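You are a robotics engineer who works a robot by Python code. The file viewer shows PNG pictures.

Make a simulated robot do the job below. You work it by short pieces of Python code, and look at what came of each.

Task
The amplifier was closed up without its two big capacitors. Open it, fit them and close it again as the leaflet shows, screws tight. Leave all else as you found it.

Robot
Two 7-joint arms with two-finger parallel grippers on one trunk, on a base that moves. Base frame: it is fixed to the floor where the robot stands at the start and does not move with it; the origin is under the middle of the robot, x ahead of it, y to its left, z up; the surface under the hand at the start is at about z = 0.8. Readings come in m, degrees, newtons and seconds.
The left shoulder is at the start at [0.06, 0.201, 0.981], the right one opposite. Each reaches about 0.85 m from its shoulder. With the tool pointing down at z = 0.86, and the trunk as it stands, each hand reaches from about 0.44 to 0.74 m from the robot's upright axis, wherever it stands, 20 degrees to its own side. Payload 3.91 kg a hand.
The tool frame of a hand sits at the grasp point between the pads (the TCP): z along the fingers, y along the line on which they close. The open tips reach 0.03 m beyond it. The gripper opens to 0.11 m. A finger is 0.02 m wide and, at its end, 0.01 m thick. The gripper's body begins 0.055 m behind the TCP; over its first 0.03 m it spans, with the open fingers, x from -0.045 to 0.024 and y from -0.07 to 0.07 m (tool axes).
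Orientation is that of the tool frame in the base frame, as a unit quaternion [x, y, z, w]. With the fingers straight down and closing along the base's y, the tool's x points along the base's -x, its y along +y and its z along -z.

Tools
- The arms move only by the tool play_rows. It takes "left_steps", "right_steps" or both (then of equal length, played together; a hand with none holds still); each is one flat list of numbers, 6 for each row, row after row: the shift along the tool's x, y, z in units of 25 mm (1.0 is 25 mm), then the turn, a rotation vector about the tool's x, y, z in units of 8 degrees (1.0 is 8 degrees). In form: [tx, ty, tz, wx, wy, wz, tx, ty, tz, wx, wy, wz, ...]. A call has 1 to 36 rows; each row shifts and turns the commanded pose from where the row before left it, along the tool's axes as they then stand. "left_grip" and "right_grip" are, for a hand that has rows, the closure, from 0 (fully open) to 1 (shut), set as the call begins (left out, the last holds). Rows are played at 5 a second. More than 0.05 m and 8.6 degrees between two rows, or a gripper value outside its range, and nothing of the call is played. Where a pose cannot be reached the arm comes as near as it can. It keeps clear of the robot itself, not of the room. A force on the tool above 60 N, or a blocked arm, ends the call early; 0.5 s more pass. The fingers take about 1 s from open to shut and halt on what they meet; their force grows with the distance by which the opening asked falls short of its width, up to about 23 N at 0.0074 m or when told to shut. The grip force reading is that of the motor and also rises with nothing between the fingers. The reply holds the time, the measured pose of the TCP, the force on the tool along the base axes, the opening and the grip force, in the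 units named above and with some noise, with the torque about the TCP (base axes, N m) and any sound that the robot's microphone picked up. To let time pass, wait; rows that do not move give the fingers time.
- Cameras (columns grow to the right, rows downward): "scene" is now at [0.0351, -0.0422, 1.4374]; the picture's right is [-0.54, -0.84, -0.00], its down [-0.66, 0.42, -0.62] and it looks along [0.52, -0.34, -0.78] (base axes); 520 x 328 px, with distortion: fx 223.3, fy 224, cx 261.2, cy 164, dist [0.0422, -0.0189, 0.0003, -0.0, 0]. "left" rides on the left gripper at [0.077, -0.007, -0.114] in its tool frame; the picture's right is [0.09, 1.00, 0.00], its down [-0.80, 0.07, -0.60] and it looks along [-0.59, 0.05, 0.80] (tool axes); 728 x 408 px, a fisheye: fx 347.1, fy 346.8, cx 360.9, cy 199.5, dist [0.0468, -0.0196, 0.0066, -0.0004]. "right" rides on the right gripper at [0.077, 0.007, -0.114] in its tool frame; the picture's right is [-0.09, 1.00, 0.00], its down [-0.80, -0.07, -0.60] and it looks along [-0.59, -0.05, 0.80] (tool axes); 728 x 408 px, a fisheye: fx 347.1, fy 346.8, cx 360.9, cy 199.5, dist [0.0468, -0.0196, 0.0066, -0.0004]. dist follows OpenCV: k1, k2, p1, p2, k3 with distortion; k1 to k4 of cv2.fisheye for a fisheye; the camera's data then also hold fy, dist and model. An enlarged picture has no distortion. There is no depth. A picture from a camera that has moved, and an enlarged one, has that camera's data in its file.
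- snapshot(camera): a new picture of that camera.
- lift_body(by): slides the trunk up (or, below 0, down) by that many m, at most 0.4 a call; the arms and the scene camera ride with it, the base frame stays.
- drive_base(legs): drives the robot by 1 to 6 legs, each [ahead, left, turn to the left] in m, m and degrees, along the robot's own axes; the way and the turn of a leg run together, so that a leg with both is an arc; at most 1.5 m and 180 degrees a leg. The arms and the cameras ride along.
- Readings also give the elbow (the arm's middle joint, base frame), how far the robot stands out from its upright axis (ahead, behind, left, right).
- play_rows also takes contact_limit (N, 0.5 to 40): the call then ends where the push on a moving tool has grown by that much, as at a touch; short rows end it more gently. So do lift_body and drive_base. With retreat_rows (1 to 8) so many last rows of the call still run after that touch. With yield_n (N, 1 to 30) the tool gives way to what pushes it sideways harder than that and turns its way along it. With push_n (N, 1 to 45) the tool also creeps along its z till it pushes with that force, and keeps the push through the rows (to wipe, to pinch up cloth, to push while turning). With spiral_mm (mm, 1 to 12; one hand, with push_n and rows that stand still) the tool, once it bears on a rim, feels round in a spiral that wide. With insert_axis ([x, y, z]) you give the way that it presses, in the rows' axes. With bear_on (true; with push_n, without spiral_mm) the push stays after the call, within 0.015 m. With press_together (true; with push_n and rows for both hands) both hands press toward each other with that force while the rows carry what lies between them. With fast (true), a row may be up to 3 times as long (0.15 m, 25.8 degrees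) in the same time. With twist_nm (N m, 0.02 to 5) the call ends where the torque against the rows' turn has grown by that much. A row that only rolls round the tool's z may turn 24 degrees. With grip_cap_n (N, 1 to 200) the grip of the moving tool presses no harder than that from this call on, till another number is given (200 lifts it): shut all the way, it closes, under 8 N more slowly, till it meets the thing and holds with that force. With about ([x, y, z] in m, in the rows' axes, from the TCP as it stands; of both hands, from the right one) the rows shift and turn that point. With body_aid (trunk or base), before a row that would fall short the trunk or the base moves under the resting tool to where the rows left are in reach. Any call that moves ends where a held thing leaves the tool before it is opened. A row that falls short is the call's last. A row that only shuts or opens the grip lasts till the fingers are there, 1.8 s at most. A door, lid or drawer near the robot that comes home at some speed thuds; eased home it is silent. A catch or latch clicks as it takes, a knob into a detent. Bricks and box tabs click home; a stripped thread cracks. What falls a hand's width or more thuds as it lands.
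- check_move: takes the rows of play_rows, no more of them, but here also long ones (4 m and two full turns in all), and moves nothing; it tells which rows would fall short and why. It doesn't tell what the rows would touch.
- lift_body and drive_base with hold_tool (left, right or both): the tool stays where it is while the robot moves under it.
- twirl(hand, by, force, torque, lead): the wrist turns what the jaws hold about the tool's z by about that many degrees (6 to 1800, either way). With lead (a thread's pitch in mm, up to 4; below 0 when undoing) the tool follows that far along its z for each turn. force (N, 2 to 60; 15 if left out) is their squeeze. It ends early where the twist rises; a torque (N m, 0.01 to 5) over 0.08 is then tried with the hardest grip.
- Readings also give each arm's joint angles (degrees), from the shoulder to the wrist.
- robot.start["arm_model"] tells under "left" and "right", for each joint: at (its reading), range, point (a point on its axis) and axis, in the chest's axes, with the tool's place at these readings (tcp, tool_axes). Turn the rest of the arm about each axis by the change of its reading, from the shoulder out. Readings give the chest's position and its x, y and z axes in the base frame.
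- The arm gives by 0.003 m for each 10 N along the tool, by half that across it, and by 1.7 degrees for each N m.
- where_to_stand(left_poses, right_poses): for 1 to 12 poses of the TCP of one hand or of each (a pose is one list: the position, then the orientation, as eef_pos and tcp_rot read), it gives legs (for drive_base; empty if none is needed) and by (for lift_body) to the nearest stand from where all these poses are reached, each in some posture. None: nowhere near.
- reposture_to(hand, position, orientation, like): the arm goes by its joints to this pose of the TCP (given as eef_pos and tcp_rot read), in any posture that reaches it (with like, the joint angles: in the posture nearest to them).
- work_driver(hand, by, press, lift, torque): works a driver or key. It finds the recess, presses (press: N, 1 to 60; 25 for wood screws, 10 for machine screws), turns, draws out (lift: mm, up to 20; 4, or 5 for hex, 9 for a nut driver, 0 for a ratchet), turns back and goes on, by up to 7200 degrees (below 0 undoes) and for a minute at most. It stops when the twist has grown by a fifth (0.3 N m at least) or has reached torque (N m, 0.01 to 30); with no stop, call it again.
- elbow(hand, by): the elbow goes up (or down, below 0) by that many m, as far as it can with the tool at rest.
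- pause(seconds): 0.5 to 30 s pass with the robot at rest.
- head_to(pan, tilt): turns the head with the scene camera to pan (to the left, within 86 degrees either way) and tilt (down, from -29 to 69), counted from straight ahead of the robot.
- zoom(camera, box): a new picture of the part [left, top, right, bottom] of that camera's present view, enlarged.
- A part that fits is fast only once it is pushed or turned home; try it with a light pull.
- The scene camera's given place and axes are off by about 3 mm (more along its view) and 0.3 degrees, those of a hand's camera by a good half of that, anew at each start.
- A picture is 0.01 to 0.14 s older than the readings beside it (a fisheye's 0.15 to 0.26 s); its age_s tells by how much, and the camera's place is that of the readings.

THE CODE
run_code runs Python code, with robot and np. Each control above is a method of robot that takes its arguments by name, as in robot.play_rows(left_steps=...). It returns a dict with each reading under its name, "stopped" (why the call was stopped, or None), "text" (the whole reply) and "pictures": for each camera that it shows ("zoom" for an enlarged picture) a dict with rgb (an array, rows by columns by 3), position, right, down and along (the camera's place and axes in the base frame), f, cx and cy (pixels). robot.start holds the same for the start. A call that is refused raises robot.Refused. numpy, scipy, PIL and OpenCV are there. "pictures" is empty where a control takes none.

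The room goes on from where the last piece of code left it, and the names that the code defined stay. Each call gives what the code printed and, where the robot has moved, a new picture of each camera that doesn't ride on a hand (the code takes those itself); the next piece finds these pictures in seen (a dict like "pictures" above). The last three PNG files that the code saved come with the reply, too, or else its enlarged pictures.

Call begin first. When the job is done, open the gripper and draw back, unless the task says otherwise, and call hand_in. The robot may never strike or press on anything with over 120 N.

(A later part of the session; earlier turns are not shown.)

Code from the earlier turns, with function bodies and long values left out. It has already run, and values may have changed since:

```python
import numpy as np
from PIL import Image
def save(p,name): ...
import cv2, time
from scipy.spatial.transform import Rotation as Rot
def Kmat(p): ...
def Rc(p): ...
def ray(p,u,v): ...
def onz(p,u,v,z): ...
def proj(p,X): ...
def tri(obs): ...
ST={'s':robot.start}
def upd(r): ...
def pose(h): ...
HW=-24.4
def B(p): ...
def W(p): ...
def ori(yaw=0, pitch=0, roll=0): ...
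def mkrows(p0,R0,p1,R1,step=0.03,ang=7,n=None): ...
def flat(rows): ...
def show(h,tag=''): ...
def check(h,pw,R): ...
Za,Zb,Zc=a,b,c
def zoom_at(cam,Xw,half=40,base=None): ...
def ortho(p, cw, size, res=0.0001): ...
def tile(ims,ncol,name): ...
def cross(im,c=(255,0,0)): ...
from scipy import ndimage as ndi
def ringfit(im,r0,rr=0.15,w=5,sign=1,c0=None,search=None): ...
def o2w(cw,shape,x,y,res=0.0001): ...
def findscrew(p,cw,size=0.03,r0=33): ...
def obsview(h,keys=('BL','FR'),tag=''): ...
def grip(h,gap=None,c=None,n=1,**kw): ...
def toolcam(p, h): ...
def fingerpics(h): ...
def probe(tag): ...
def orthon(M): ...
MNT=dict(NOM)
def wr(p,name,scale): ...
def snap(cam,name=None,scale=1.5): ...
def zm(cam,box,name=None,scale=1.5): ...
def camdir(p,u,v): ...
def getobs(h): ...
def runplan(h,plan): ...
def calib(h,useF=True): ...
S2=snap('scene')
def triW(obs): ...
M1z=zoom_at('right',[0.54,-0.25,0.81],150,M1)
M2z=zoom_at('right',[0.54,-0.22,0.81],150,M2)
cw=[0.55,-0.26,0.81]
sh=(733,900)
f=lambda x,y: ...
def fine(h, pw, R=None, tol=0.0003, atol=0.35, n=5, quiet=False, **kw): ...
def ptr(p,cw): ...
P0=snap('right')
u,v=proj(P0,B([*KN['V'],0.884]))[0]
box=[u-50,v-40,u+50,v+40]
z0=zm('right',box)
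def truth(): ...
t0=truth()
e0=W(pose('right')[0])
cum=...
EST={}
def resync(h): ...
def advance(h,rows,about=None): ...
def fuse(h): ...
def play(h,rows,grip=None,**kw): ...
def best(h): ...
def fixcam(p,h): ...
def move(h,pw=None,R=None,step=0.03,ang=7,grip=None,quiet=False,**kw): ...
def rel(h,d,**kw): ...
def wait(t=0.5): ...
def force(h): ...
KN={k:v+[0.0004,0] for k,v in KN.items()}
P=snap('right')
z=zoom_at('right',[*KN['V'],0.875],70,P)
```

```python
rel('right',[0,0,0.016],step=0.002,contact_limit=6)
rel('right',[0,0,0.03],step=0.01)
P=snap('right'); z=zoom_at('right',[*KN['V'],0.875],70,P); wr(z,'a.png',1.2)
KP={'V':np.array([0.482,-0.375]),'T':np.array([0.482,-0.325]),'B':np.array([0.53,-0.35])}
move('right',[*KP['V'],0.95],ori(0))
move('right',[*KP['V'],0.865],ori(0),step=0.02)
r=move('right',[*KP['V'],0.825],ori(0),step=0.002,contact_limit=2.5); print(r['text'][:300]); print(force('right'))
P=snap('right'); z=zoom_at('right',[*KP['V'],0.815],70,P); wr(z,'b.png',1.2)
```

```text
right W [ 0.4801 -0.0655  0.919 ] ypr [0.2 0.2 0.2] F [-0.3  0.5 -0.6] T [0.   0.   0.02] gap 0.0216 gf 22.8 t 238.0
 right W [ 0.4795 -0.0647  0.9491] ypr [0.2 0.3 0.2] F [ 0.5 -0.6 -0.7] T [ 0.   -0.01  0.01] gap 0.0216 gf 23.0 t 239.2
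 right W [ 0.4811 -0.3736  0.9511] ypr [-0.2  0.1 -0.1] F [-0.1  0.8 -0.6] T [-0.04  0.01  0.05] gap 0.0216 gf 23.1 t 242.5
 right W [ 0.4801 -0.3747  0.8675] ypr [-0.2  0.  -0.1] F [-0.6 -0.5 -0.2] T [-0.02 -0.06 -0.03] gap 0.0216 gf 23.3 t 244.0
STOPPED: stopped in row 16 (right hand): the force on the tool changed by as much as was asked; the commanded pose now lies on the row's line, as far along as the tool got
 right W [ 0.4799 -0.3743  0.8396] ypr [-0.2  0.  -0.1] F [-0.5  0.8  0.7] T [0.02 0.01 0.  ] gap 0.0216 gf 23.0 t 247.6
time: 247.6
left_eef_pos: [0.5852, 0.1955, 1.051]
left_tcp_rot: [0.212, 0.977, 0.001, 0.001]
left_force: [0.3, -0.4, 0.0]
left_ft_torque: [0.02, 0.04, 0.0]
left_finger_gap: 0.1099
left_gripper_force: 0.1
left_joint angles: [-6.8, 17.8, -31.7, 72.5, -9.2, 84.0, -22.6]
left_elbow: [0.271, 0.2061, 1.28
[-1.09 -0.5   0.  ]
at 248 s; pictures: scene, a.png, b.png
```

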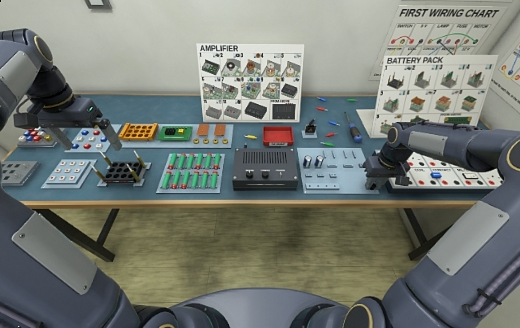

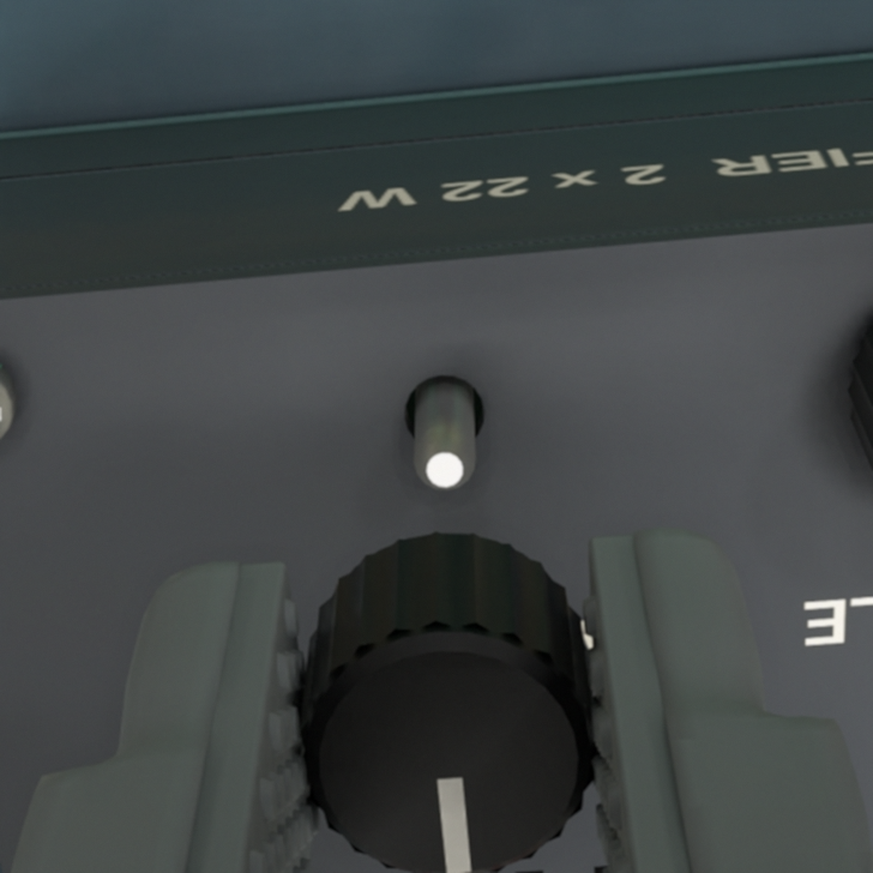

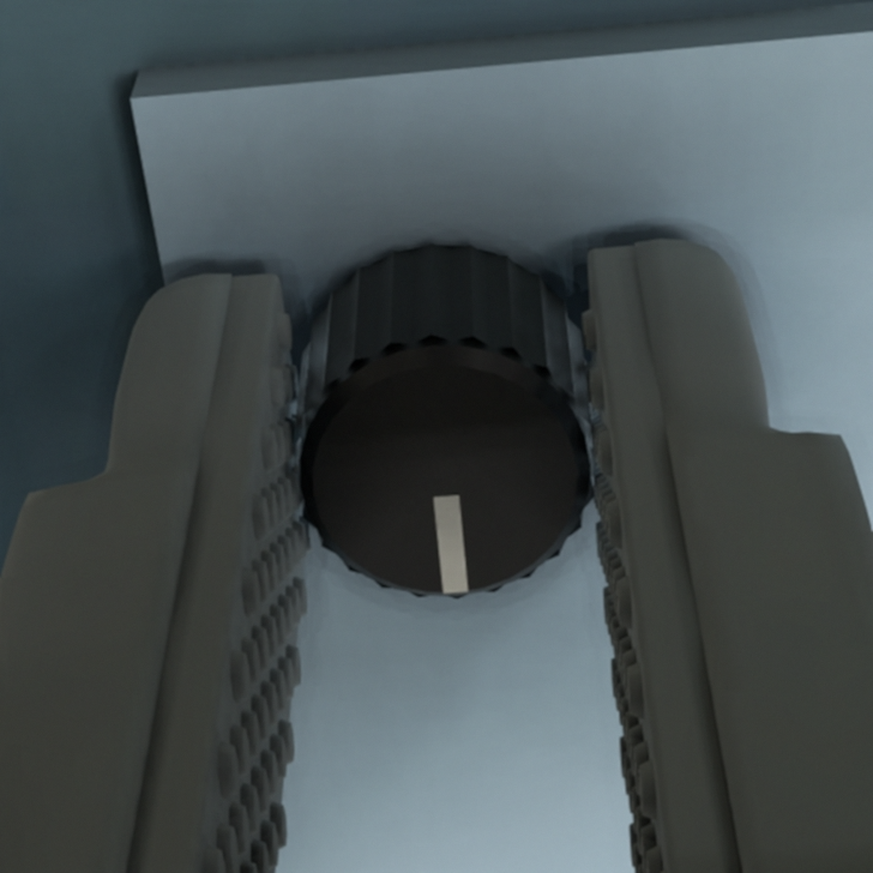

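```python
def release(h,gap,up=0.05):
    grip(h,gap); wait(0.5); rel(h,[0,0,0.02],step=0.007,quiet=True); rel(h,[0,0,up-0.02],quiet=True)
release('right',0.036,0.11)
def knob_off(k):
    h='right'
    move(h,[*KN[k],0.95],ori(0),quiet=True)
    for zz in(0.93,0.92,0.91): move(h,[*KN[k],zz],ori(0),quiet=True)
    r=move(h,[*KN[k],0.8995],ori(0),step=0.005,contact_limit=5)
    assert not r['stopped']
    grip(h,c=1); show(h)
    for i in range(5):
        rel(h,[0,0,0.001],quiet=True); f=force(h); print(f,end=' ')
        assert f[2]>-16
    r=rel(h,[0,0,0.015],step=0.002,contact_limit=6); assert not r['stopped']
    rel(h,[0,0,0.03],step=0.01,quiet=True); assert ST['s']['right_finger_gap']>0.02
    move(h,[*KP[k],0.95],ori(0),quiet=True); move(h,[*KP[k],0.848],ori(0),step=0.02,quiet=True)
    r=move(h,[*KP[k],0.832],ori(0),step=0.001,contact_limit=2.5); print(force(h))
    assert r['stopped']
    release(h,0.036,0.11)
knob_off('T'); knob_off('B')
move('right',[0.52,-0.35,0.96],ori(0));wait(); P=snap('right','r.png')
```

```text
right W [ 0.4805 -0.0162  0.9004] ypr [ 0.2 -0.2  0.2] F [ 0.2  0.2 -0.1] T [-0.05  0.01  0.01] gap 0.0362 gf 0.1 t 257.8
 right W [ 0.4806 -0.0157  0.9007] ypr [-0.4 -0.3  0.3] F [0.  0.2 0.2] T [-0.02  0.01  0.  ] gap 0.0213 gf 22.5 t 258.6
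[ 0.99  0.23 -3.7 ] [-1.83  0.16 -7.  ]   >> heard: pop
[ 0.31 -0.19  0.  ] [-0.51  0.65  0.6 ] [ 0.51 -0.65  0.3 ]  right W [ 0.4796 -0.0141  0.9182] ypr [-0.4 -0.3  0.3] F [ 0.8 -0.4 -1.3] T [-0.   -0.01 -0.01] gap 0.0213 gf 23.0 t 266.0
STOPPED: stopped in row 13 (right hand): the force on the tool changed by as much as was asked; the commanded pose now lies on the row's line, as far along as the tool got
 right W [ 0.4834 -0.3259  0.8399] ypr [0.3 0.3 0.1] F [-0.1 -0.4  0.3] T [-0.02 -0.02  0.  ] gap 0.0213 gf 22.8 t 275.1
[0.41 1.28 0.6 ]
 right W [0.4802 0.0334 0.8998] ypr [ 0.3 -0.   0.1] F [0.5 0.6 0. ] T [ 0.02  0.02 -0.02] gap 0.0363 gf 0.1 t 285.2
 right W [0.4801 0.0338 0.9001] ypr [ 0.3 -0.   0. ] F [0.2 1.8 0.9] T [0.02 0.02 0.03] gap 0.0213 gf 23.4 t 286.2
[-2.23  1.52 -3.7 ] [-2.06  3.57 -6.1 ] [-1.01  3.93 -7.6 ]   >> heard: pop
[-2.87  2.21  0.4 ] [-2.52  1.93 -0.6 ]  right W [0.4802 0.0327 0.9205] ypr [ 0.2 -0.1  0.1] F [0.4 0.1 0.1] T [ 0.    0.   -0.02] gap 0.0213 gf 22.7 t 293.1
STOPPED: stopped in row 12 (right hand): the force on the tool changed by as much as was asked; the commanded pose now lies on the row's line, as far along as the tool got
 right W [ 0.5298 -0.3495  0.8382] ypr [-0.2 -0.1 -0.1] F [ 0.7  0.6 -0.7] T [-0.03 -0.   -0.02] gap 0.0213 gf 22.3 t 302.2
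[-0.1   0.94  0.5 ]
 right W [ 0.5202 -0.3501  0.9603] ypr [0.4 0.4 0.3] F [ 0.1 -0.2 -0.2] T [ 0.01  0.02 -0.01] gap 0.0361 gf 0.1 t 306.9
at 307 s; pictures: scene, r.png
```

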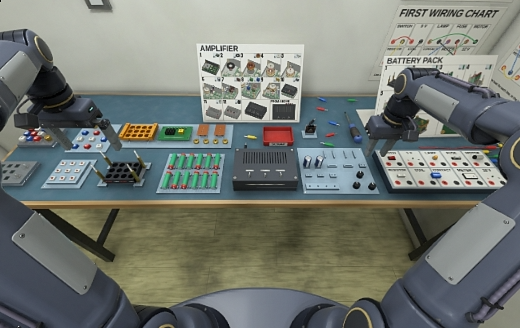

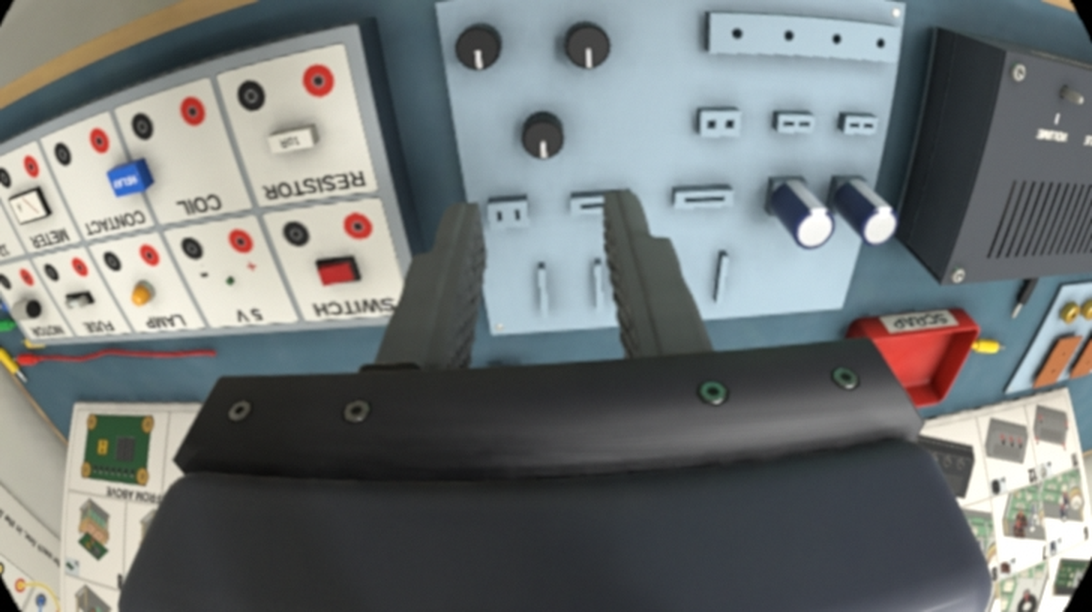

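```python
move('right',[0.62,-0.33,0.95],ori(0,35),grip=0);wait(); D1=snap('right','r.png'); D1z=zoom_at('right',[0.78,-0.385,0.815],110,D1)
move('right',[0.66,-0.25,0.94],ori(-45,35));wait(); D2=snap('right'); D2z=zoom_at('right',[0.78,-0.385,0.815],130,D2)
move('right',[0.45,-0.15,1.05],ori(0,0));
upd(robot.head_to(pan=-25,tilt=40)); S5=snap('scene'); 
tile([ortho(D1z,[0.785,-0.39,0.816],(0.24,0.16),0.0003),ortho(D2z,[0.785,-0.39,0.816],(0.24,0.16),0.0003)],2,'t.png'); wr(D2,'a.png',1.5)
```

```text
right W [ 0.6212 -0.3303  0.9519] ypr [-0.2 35.   0.1] F [ 1.  -0.5 -0.1] T [ 0.01 -0.02 -0.01] gap 0.1097 gf 0.2 t 308.7
 right W [ 0.6605 -0.2496  0.9388] ypr [-45.   35.1   0.1] F [0. 0. 1.] T [-0.01  0.04 -0.02] gap 0.1097 gf 0.0 t 311.1
 right W [ 0.4497 -0.15    1.0514] ypr [0.2 0.1 0.1] F [-0.5 -0.2  0.1] T [0.02 0.01 0.01] gap 0.1097 gf 0.1 t 313.9
at 315 s; pictures: scene, r.png, t.png, a.png
```

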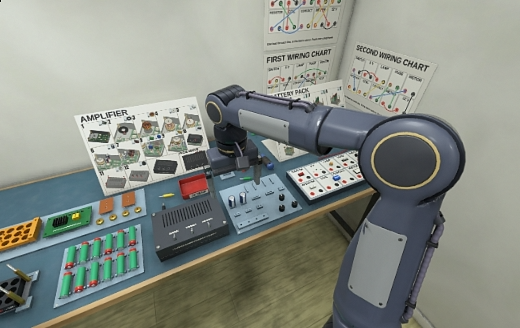

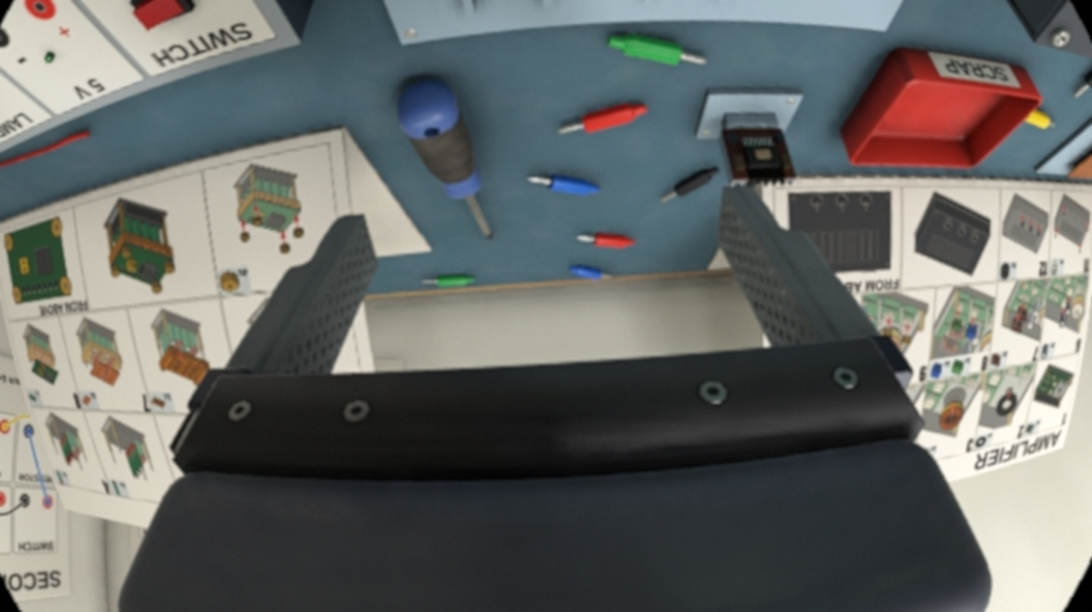

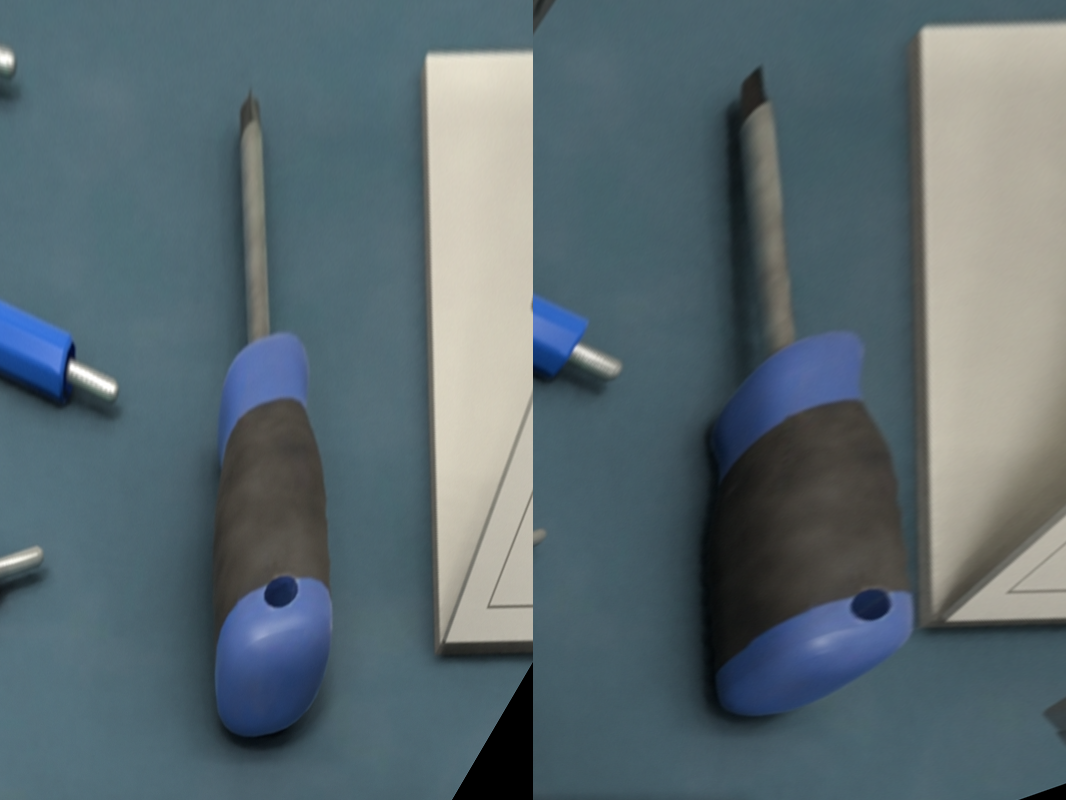

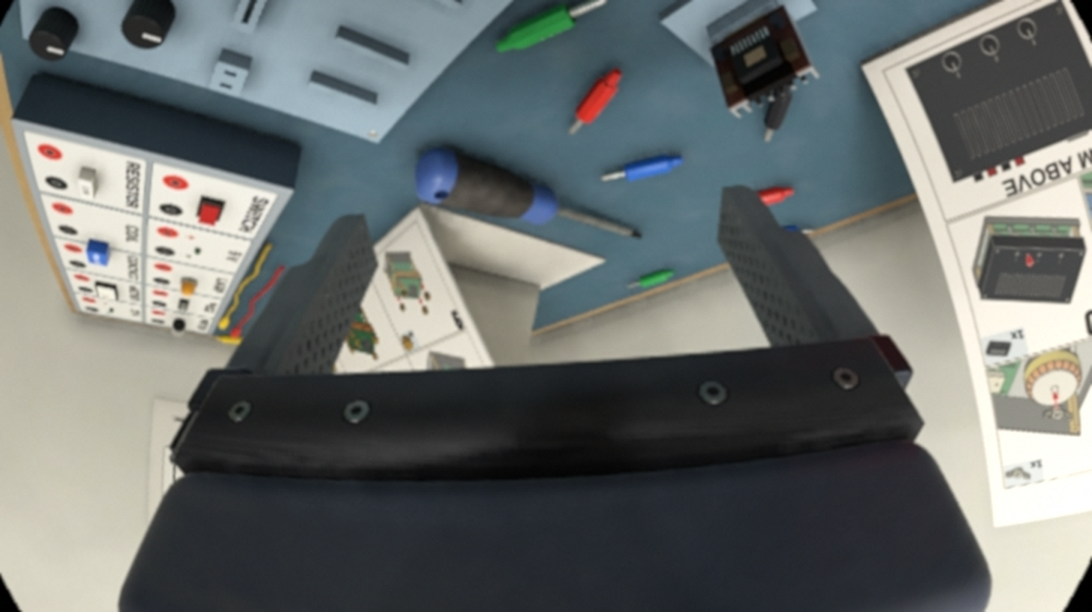

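```python
cw=[0.785,-0.39,0.816];sh=(800,533);f=lambda x,y:o2w(cw,sh,x,y,0.0003)
for n,a,b in [('tip',(250,88),(227,67)),('hole',(281,592),(338,604)),('footfar',(427,54),(388,27)),('leafcorner',(443,643),(408,619))]:
    print(n,triW([(D1z,f(*a)),(D2z,f(*b))]))
def triP(obs):
    X,e=tri(obs);return W(X),np.round(e*1000,2)
print('leaf TL',triP([(S2,381,81.5),(S5,274,91)]))
# leaflet left edge: rays hitting Y=-0.443
def onY(p,u,v,Y):
    o,d=ray(p,u,v);o=W(o);d=W(d);return o+d*(Y-o[1])/d[1]
print(onY(S2,381,81.5,-0.444),onY(D2,494/1.5,365/1.5,-0.444),onY(D1,372/1.5,370/1.5,-0.444))
# handle outline in the vertical plane through its axis
def sideY(p,Y,xc,zc,sx,sz,res=0.0002):
    nx,nz=int(sx/res),int(sz/res);ii,jj=np.meshgrid(np.arange(nz),np.arange(nx),indexing='ij')
    X=np.c_[xc+(jj.ravel()-(nx-1)/2)*res,np.full(ii.size,Y),zc-(ii.ravel()-(nz-1)/2)*res]
    uv=proj(p,B(X)).astype(np.float32).reshape(nz,nx,2);return cv2.remap(p['rgb'],uv[...,0],uv[...,1],cv2.INTER_CUBIC)
tile([sideY(D2z,-0.389,0.8,0.82,0.24,0.08),np.rot90(ortho(Zc,[0.8,-0.385,0.817],(0.24,0.08),0.0002),-1)],1,'t.png')
```

```text
tip (array([ 0.8988, -0.3885,  0.8073]), array([0.87, 0.87]))
hole (array([ 0.7104, -0.3894,  0.8301]), array([0.73, 0.73]))
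footfar (array([ 0.9219, -0.4479,  0.8017]), array([0.94, 0.94]))
leafcorner (array([ 0.729 , -0.4523,  0.803 ]), array([0.97, 0.97]))
leaf TL (array([ 2.9653, -1.6033,  0.0947]), array([11.94, 11.94]))
[ 0.8627 -0.444   1.068 ] [ 0.787  -0.444   0.9144] [ 0.7831 -0.444   0.9384]
at 315 s; pictures: t.png
```

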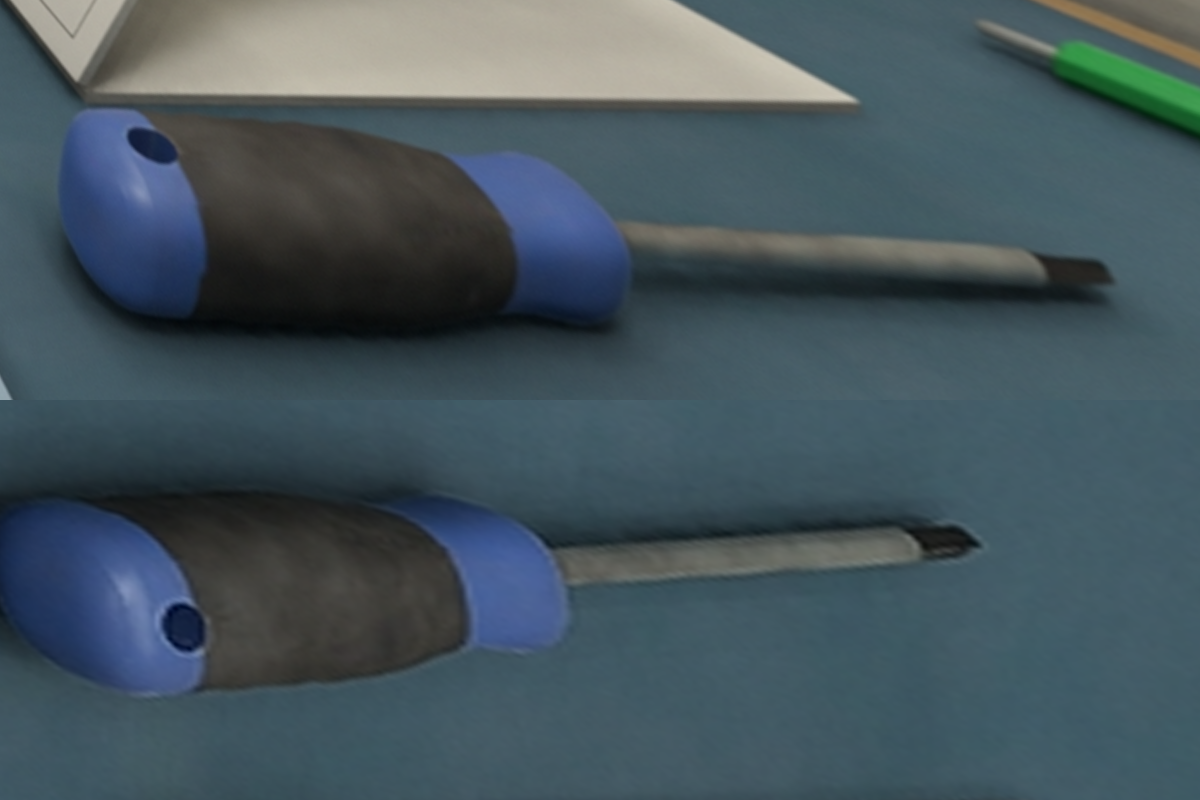

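```python
upd(robot.head_to(pan=0,tilt=45))
move('right',[0.47,-0.12,1.03],ori(90,0),grip=1-0.04/0.11)
check('left',[0.47,0.12,1.08],ori(-90,50))
move('left',[0.47,0.14,1.08],ori(-90,50));wait(); H1=snap('left','a.png')
def toolplane(p,h,axis,c,s1,s2,res=0.0005):
    pp,R=pose(h);n1,n2=int(s1/res),int(s2/res);ii,jj=np.meshgrid(np.arange(n2),np.arange(n1),indexing='ij')
    X=np.tile(np.array(c,float),(ii.size,1));X[:,axis]+=(jj.ravel()-(n1-1)/2)*res;X[:,2]+=(ii.ravel()-(n2-1)/2)*res
    uv=proj(p,pp+R.apply(X)).astype(np.float32).reshape(n2,n1,2);im=cv2.remap(p['rgb'],uv[...,0],uv[...,1],cv2.INTER_CUBIC).copy()
    for k in np.arange(-0.3,0.3,0.05):
        x=int((k-c[axis])/res+(n1-1)/2);y=int((k-c[2])/res+(n2-1)/2);cv2.line(im,(x,0),(x,n2),(255,255,0),1);cv2.line(im,(0,y),(n1,y),(255,255,0),1)
    return im
i1=toolplane(H1,'right',1,[-0.02,0,-0.1],0.3,0.32)
move('right',[0.47,-0.12,1.03],ori(0,0));wait(); H2=snap('left')
i2=toolplane(H2,'right',0,[0,0.02,-0.1],0.3,0.32)
tile([i1,i2],2,'t.png');
```

```text
right W [ 0.4695 -0.121   1.0283] ypr [90.2 -0.   0.2] F [-0.1 -0.8 -1. ] T [0.01 0.   0.  ] gap 0.04 gf 0.1 t 319.4
every row is in reach
(resync left [ 1.5 -0.  -2.8] )
 left W [0.4715 0.14   1.0772] ypr [-90.   50.1   0.1] F [-0.   0.3  0.2] T [-0.01 -0.03 -0.04] gap 0.1099 gf 0.0 t 322.8
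 right W [ 0.469  -0.1194  1.0291] ypr [-0.2 -0.1 -0. ] F [0.3 0.  0.5] T [-0.01 -0.03  0.  ] gap 0.04 gf 0.1 t 326.3
at 327 s; pictures: scene, a.png, t.png
```

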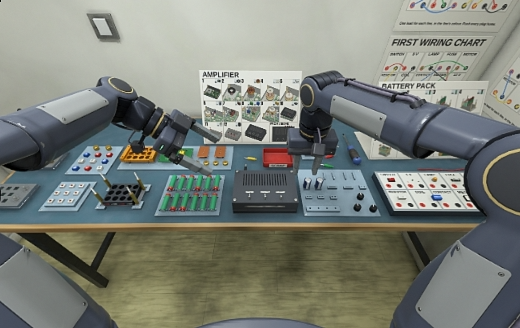

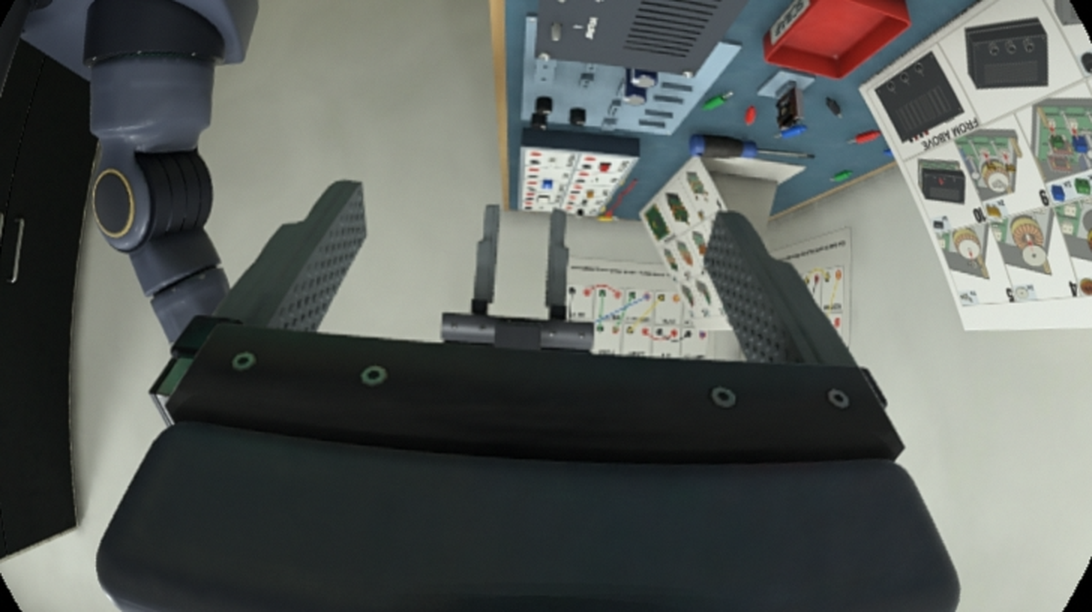

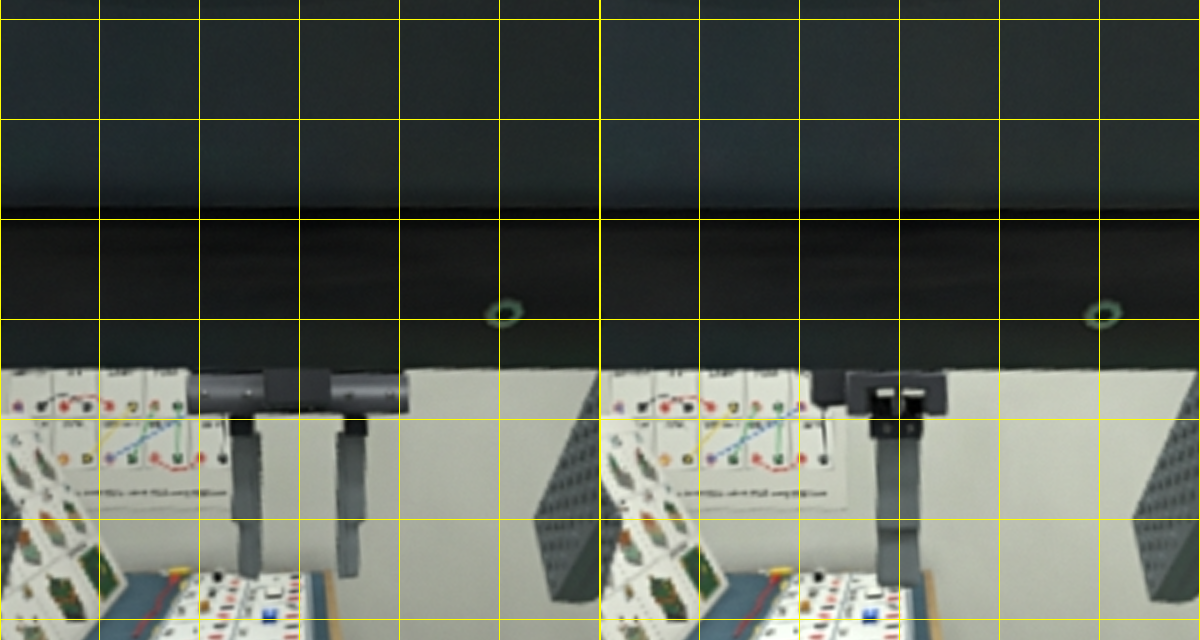

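```python
move('left',[0.47,0.14,1.08],ori(-90,85));wait(); H2=snap('left')
i2=toolplane(H2,'right',0,[0,0.02,-0.1],0.3,0.32)
move('right',[0.47,-0.12,1.03],ori(90,0));wait(); H1=snap('left','a.png')
i1=toolplane(H1,'right',1,[-0.02,0,-0.1],0.3,0.32)
tile([i1,i2],2,'t.png');
```

```text
left W [0.4703 0.1394 1.0805] ypr [-89.8  84.8  -0.1] F [ 0.9  0.2 -0.2] T [0.01 0.   0.04] gap 0.1099 gf 0.1 t 328.9
 right W [ 0.4691 -0.1205  1.0274] ypr [90.  -0.1  0.1] F [ 0.3  0.3 -1.2] T [ 0.01 -0.    0.01] gap 0.04 gf 0.0 t 332.4
at 333 s; pictures: scene, a.png, t.png
```

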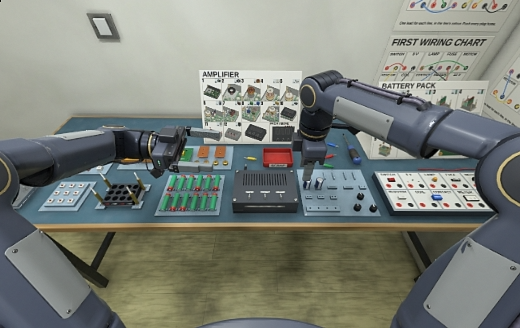

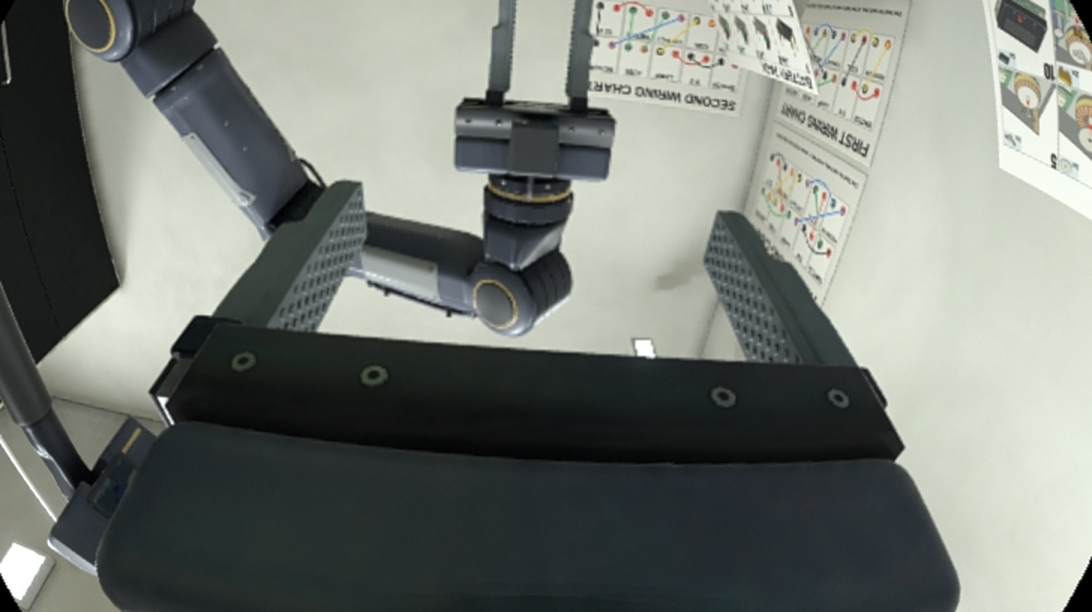

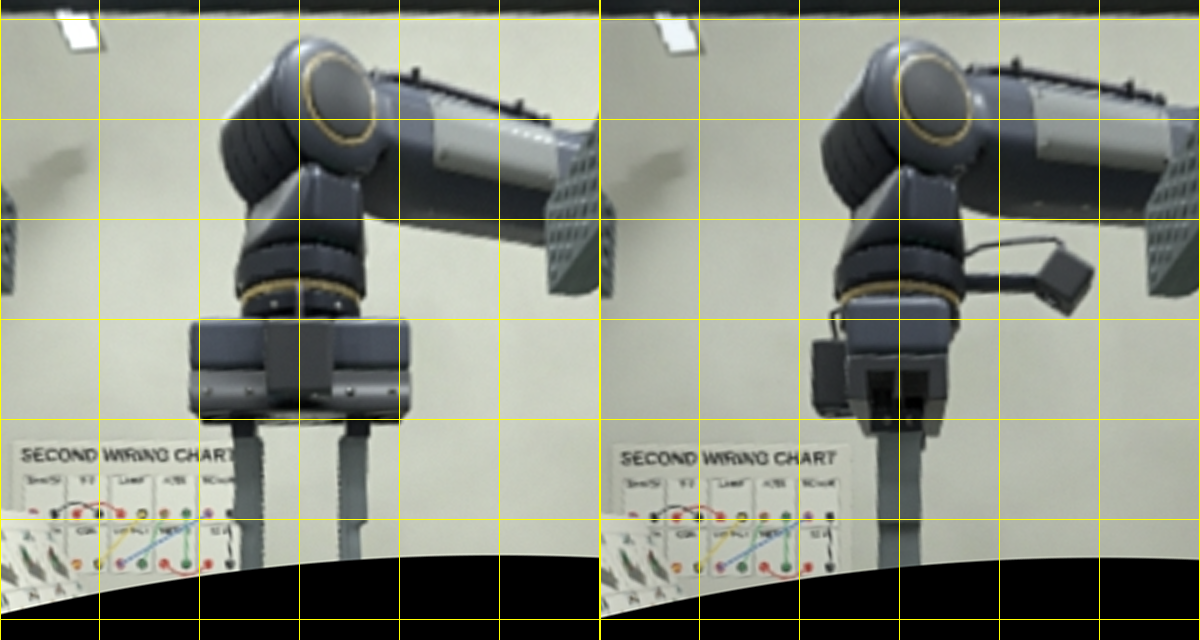

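```python
def drive(legs,**kw):
    r=upd(robot.drive_base(legs=legs,**kw))
    if r['stopped']: print('STOPPED',r['stopped'])
    resync('left');resync('right');x,y,hd=r['robot x, y, heading'];print('base W',W([x,y,0])[:2],'hd',round(hd-HW,2),'out',r['stands out']);return r
def base_to(X,Y,**kw):
    x,y,hd=ST['s']['robot x, y, heading'];d=Rot.from_euler('z',-hd,degrees=True).apply(B([X,Y,0])-[x,y,0])
    return drive([[float(d[0]),float(d[1]),float(HW-hd)]],**kw)
move('left',[0.40,0.25,1.08],ori(-90,85))
move('right',[0.50,-0.34,1.0],ori(0,15))
base_to(0.12,0.0)
check('right',[0.781,-0.389,0.838],ori(0,15,-3))
move('right',[0.72,-0.378,0.93],ori(0,15,-3),grip=1-0.05/0.11);wait()
D3=snap('right','r.png');D3z=zoom_at('right',[0.75,-0.385,0.815],100,D3)
im=ortho(D3z,[0.785,-0.39,0.816],(0.24,0.16),0.0003);Image.fromarray(cross(im)).save('t.png')
```

```text
left W [0.3984 0.2499 1.0814] ypr [-90.   85.4  -0.1] F [0.3 0.3 0.1] T [-0.   -0.01 -0.02] gap 0.1099 gf 0.0 t 334.3
 right W [ 0.5001 -0.3402  0.9994] ypr [-0.2 15.3 -0.1] F [-1.4  0.2  0.5] T [0.01 0.02 0.02] gap 0.04 gf 0.1 t 337.2
base W [0.1162 0.0029] hd 0.2 out [0.528, 0.287, 0.498, 0.395]
every row is in reach
 right W [ 0.7212 -0.3766  0.929 ] ypr [ 0.1 15.1 -2.9] F [-0.5  0.1 -0.8] T [-0.01 -0.02 -0.02] gap 0.0498 gf 0.0 t 340.3
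at 341 s; pictures: scene, r.png, t.png
```

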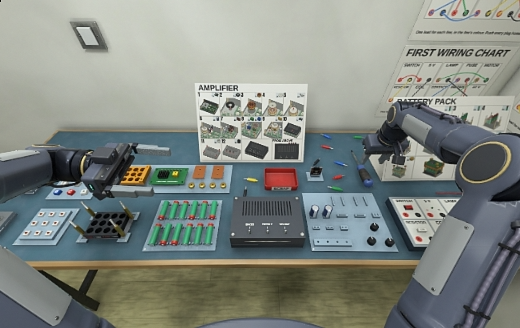

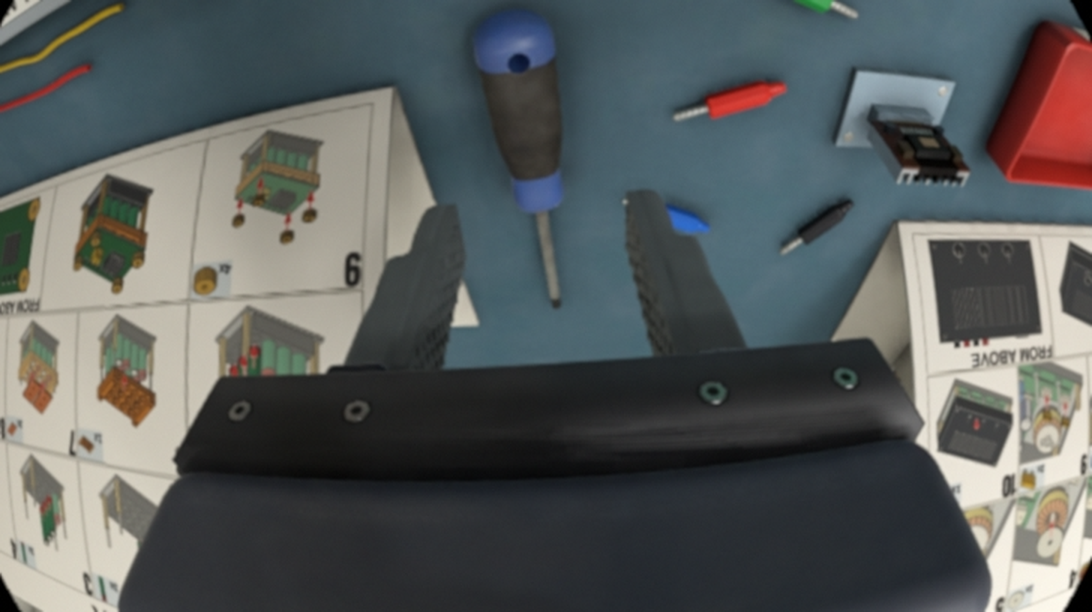

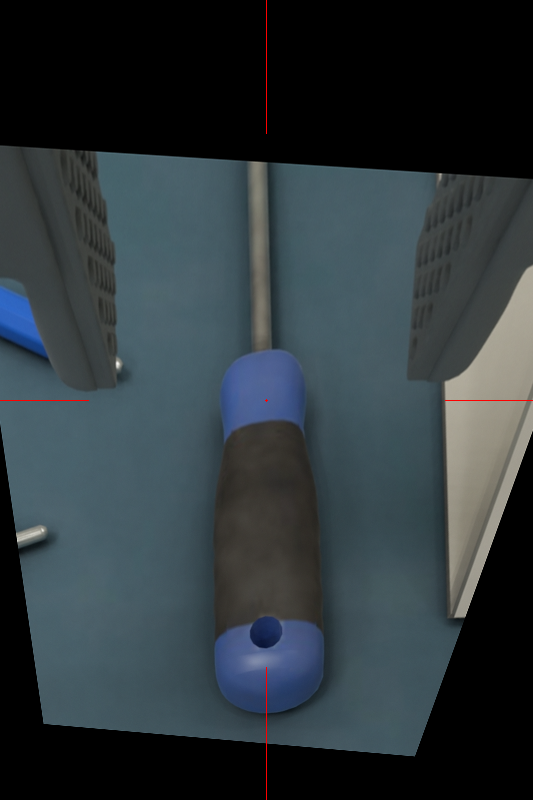

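```python
RD=ori(1.2,15,-3); zt=W(RD.apply([0,0,1])); cD=np.array([0.782,-0.3892,0.8135]); tD=cD-0.0236*zt; print(tD,zt)
move('right',tD-0.05*zt,RD,grip=1-0.038/0.11,step=0.01,contact_limit=4)
move('right',tD-0.02*zt,RD,step=0.005,contact_limit=3)
r=move('right',tD+0.001*zt,RD,step=0.002,contact_limit=3)
if r['stopped']: rel('right',-0.001*zt)
wait();P=snap('right','r.png');zm('scene',[330,110,430,200],'a.png');
```

```text
[ 0.7759 -0.3881  0.8363] [ 0.2595 -0.0469 -0.9646]
 right W [ 0.7632 -0.3859  0.8855] ypr [ 1.1 14.8 -2.8] F [0.5 0.1 0.2] T [0.03 0.01 0.  ] gap 0.0376 gf 0.2 t 343.7
(resync right [ 0.4 -3.3  0.2] )
 right W [ 0.7711 -0.3904  0.8558] ypr [ 1.1 14.8 -2.8] F [ 0.3 -0.3 -0.3] T [-0.02  0.   -0.03] gap 0.0376 gf 0.0 t 345.6
 right W [ 0.7767 -0.3866  0.8341] ypr [ 1.2 15.2 -3.6] F [-0.7  0.2  0.5] T [-0.03  0.02 -0.03] gap 0.0376 gf 0.1 t 348.2
at 349 s; pictures: scene, r.png, a.png
```

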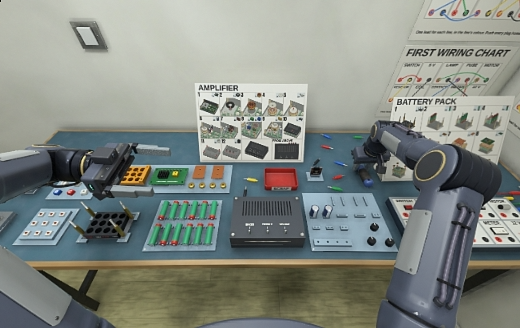

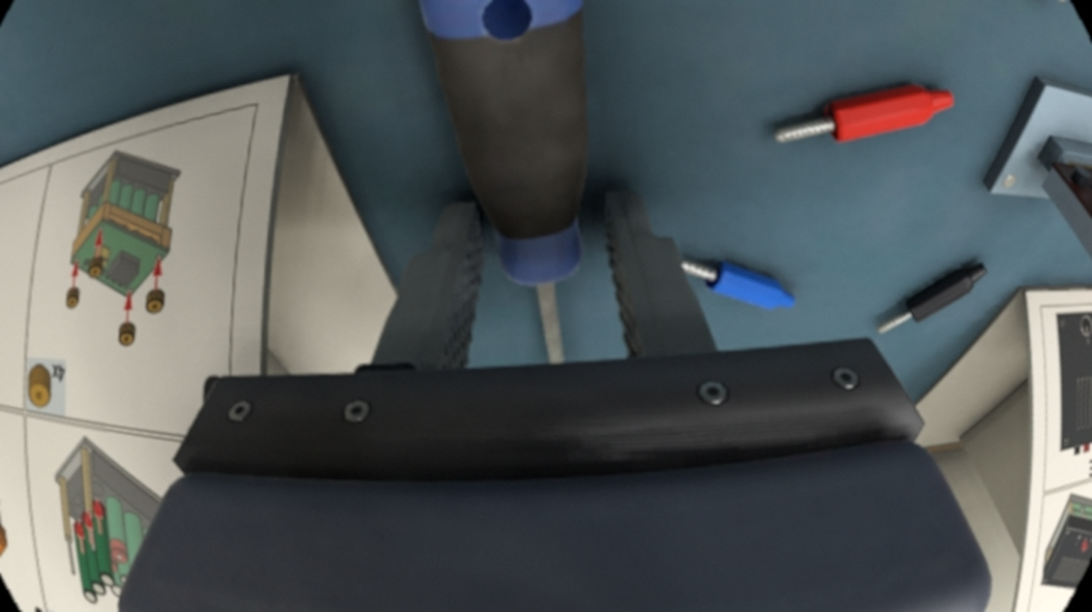

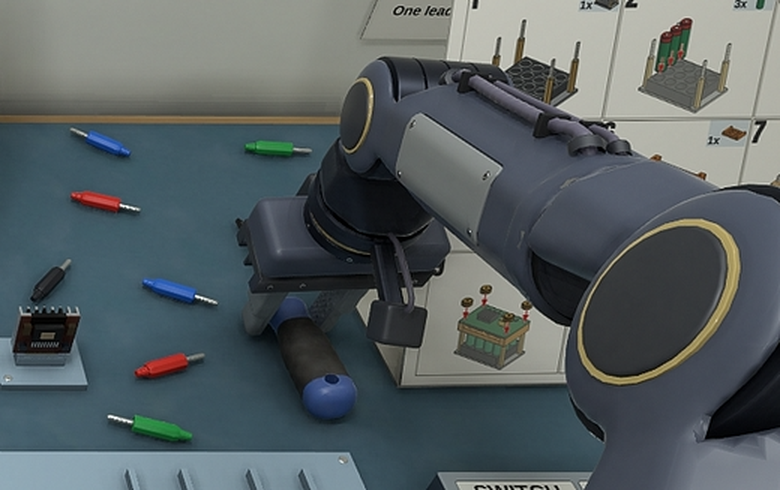

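```python
rel('right',[0.0015,-0.0018,0],contact_limit=3)
grip('right',c=1);show('right');print(force('right'))
PICK=(W(best('right')[0]),best('right')[1])
rel('right',-0.02*zt,step=0.005);rel('right',-0.05*zt+[-0.01,0.008,0],step=0.015)
print(force('right'));P=snap('right','r.png');zm('scene',[330,110,430,200],'a.png');
```

```text
right W [ 0.7781 -0.3892  0.8358] ypr [ 1.2 15.1 -3.3] F [-0.8 -0.   0.7] T [0.03 0.01 0.  ] gap 0.0376 gf 0.0 t 349.3
 right W [ 0.7786 -0.3891  0.8361] ypr [ 1.2 15.1 -3.3] F [-0.2 -0.4  0.8] T [-0.   -0.02  0.  ] gap 0.026 gf 23.3 t 350.1
[ 0.69  0.42 -0.1 ]
 right W [ 0.7736 -0.387   0.8555] ypr [ 1.3 15.1 -3.5] F [-0.4 -0.2 -1. ] T [-0.   -0.01  0.01] gap 0.026 gf 23.2 t 352.0
 right W [ 0.7504 -0.3775  0.9035] ypr [ 1.2 15.  -3.5] F [-0.6 -0.8 -0.8] T [0.   0.01 0.  ] gap 0.026 gf 23.1 t 353.1
[-0.01 -0.22 -0.3 ]
at 354 s; pictures: scene, r.png, a.png
```

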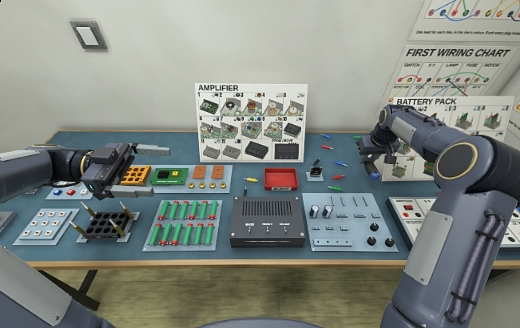

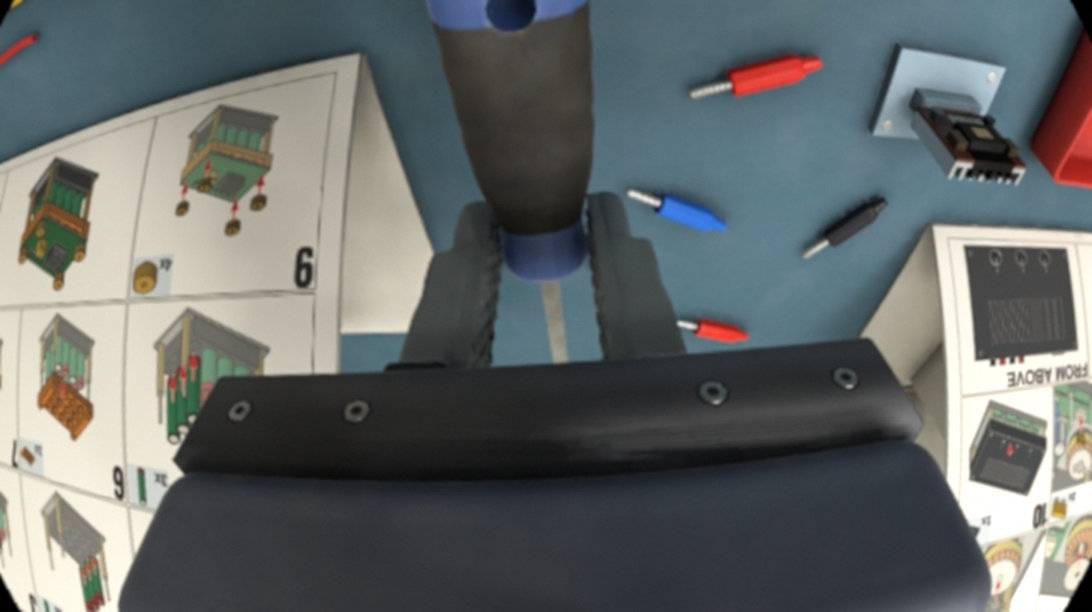

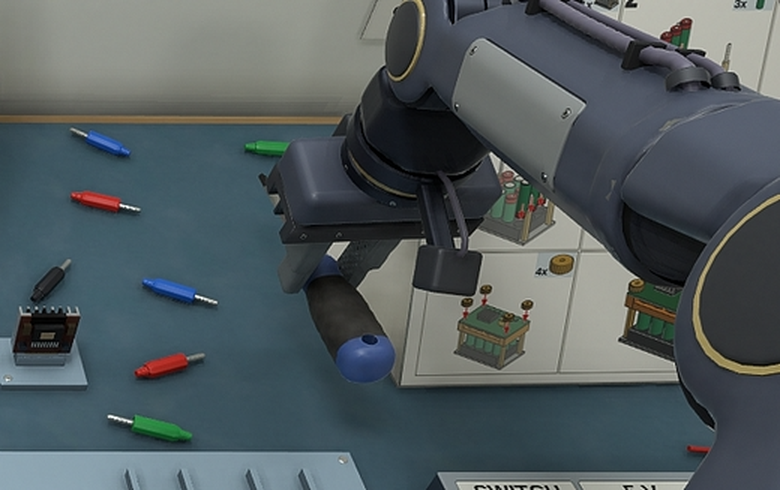

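```python
move('right',[0.60,-0.33,1.0],ori(0,15),step=0.025)
base_to(0,0)
move('right',[0.47,-0.12,1.03],ori(0,15),step=0.025)
move('left',[0.48,0.06,1.07],ori(-90,50));wait()
def planepic(p,pp,R,c,ax1,ax2,s1,s2,res=0.0002,grid=None):
    # picture of the plane through c (tool frame) spanned by ax1 (to the right) and ax2 (down)
    n1,n2=int(round(s1/res)),int(round(s2/res));ii,jj=np.meshgrid(np.arange(n2),np.arange(n1),indexing='ij')
    X=np.array(c,float)+np.outer((jj.ravel()-(n1-1)/2)*res,ax1)+np.outer((ii.ravel()-(n2-1)/2)*res,ax2)
    uv=proj(p,pp+R.apply(X)).astype(np.float32).reshape(n2,n1,2);im=cv2.remap(p['rgb'],uv[...,0],uv[...,1],cv2.INTER_CUBIC).copy()
    if grid:
        for k in np.arange(-30,30)*grid:
            x=int(round((k-np.dot(c,ax1))/res+(n1-1)/2));y=int(round((k-np.dot(c,ax2))/res+(n2-1)/2));col=(255,0,0) if abs(k)<1e-9 else (255,255,0)
            cv2.line(im,(x,0),(x,n2),col,1);cv2.line(im,(0,y),(n1,y),col,1)
    return im
P=snap('left','a.png');pp,R=best('right');z=zoom_at('left',W(pp+R.apply([0,0,0.025])),140,P)
Image.fromarray(planepic(z,pp,R,[-0.01,0,0.025],[1,0,0],[0,0,1],0.26,0.12,grid=0.05)).save('t.png')
```

```text
right W [ 0.5987 -0.33    1.0006] ypr [ 0.2 15.3 -0.1] F [-0.  -0.2 -0.6] T [-0.02  0.04 -0.01] gap 0.026 gf 23.1 t 355.7
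base W [0.0014 0.0038] hd -0.4 out [0.51, 0.287, 0.498, 0.391]
 right W [ 0.4714 -0.1184  1.0288] ypr [-0.1 14.9  0.3] F [-0.3 -0.5 -1.3] T [ 0.02 -0.01 -0.03] gap 0.026 gf 23.8 t 359.5
 left W [0.481  0.0592 1.0709] ypr [-89.9  50.3  -0.2] F [-0.4 -0.2  0.3] T [0.01 0.02 0.01] gap 0.1099 gf 0.1 t 361.7
at 362 s; pictures: scene, a.png, t.png
```

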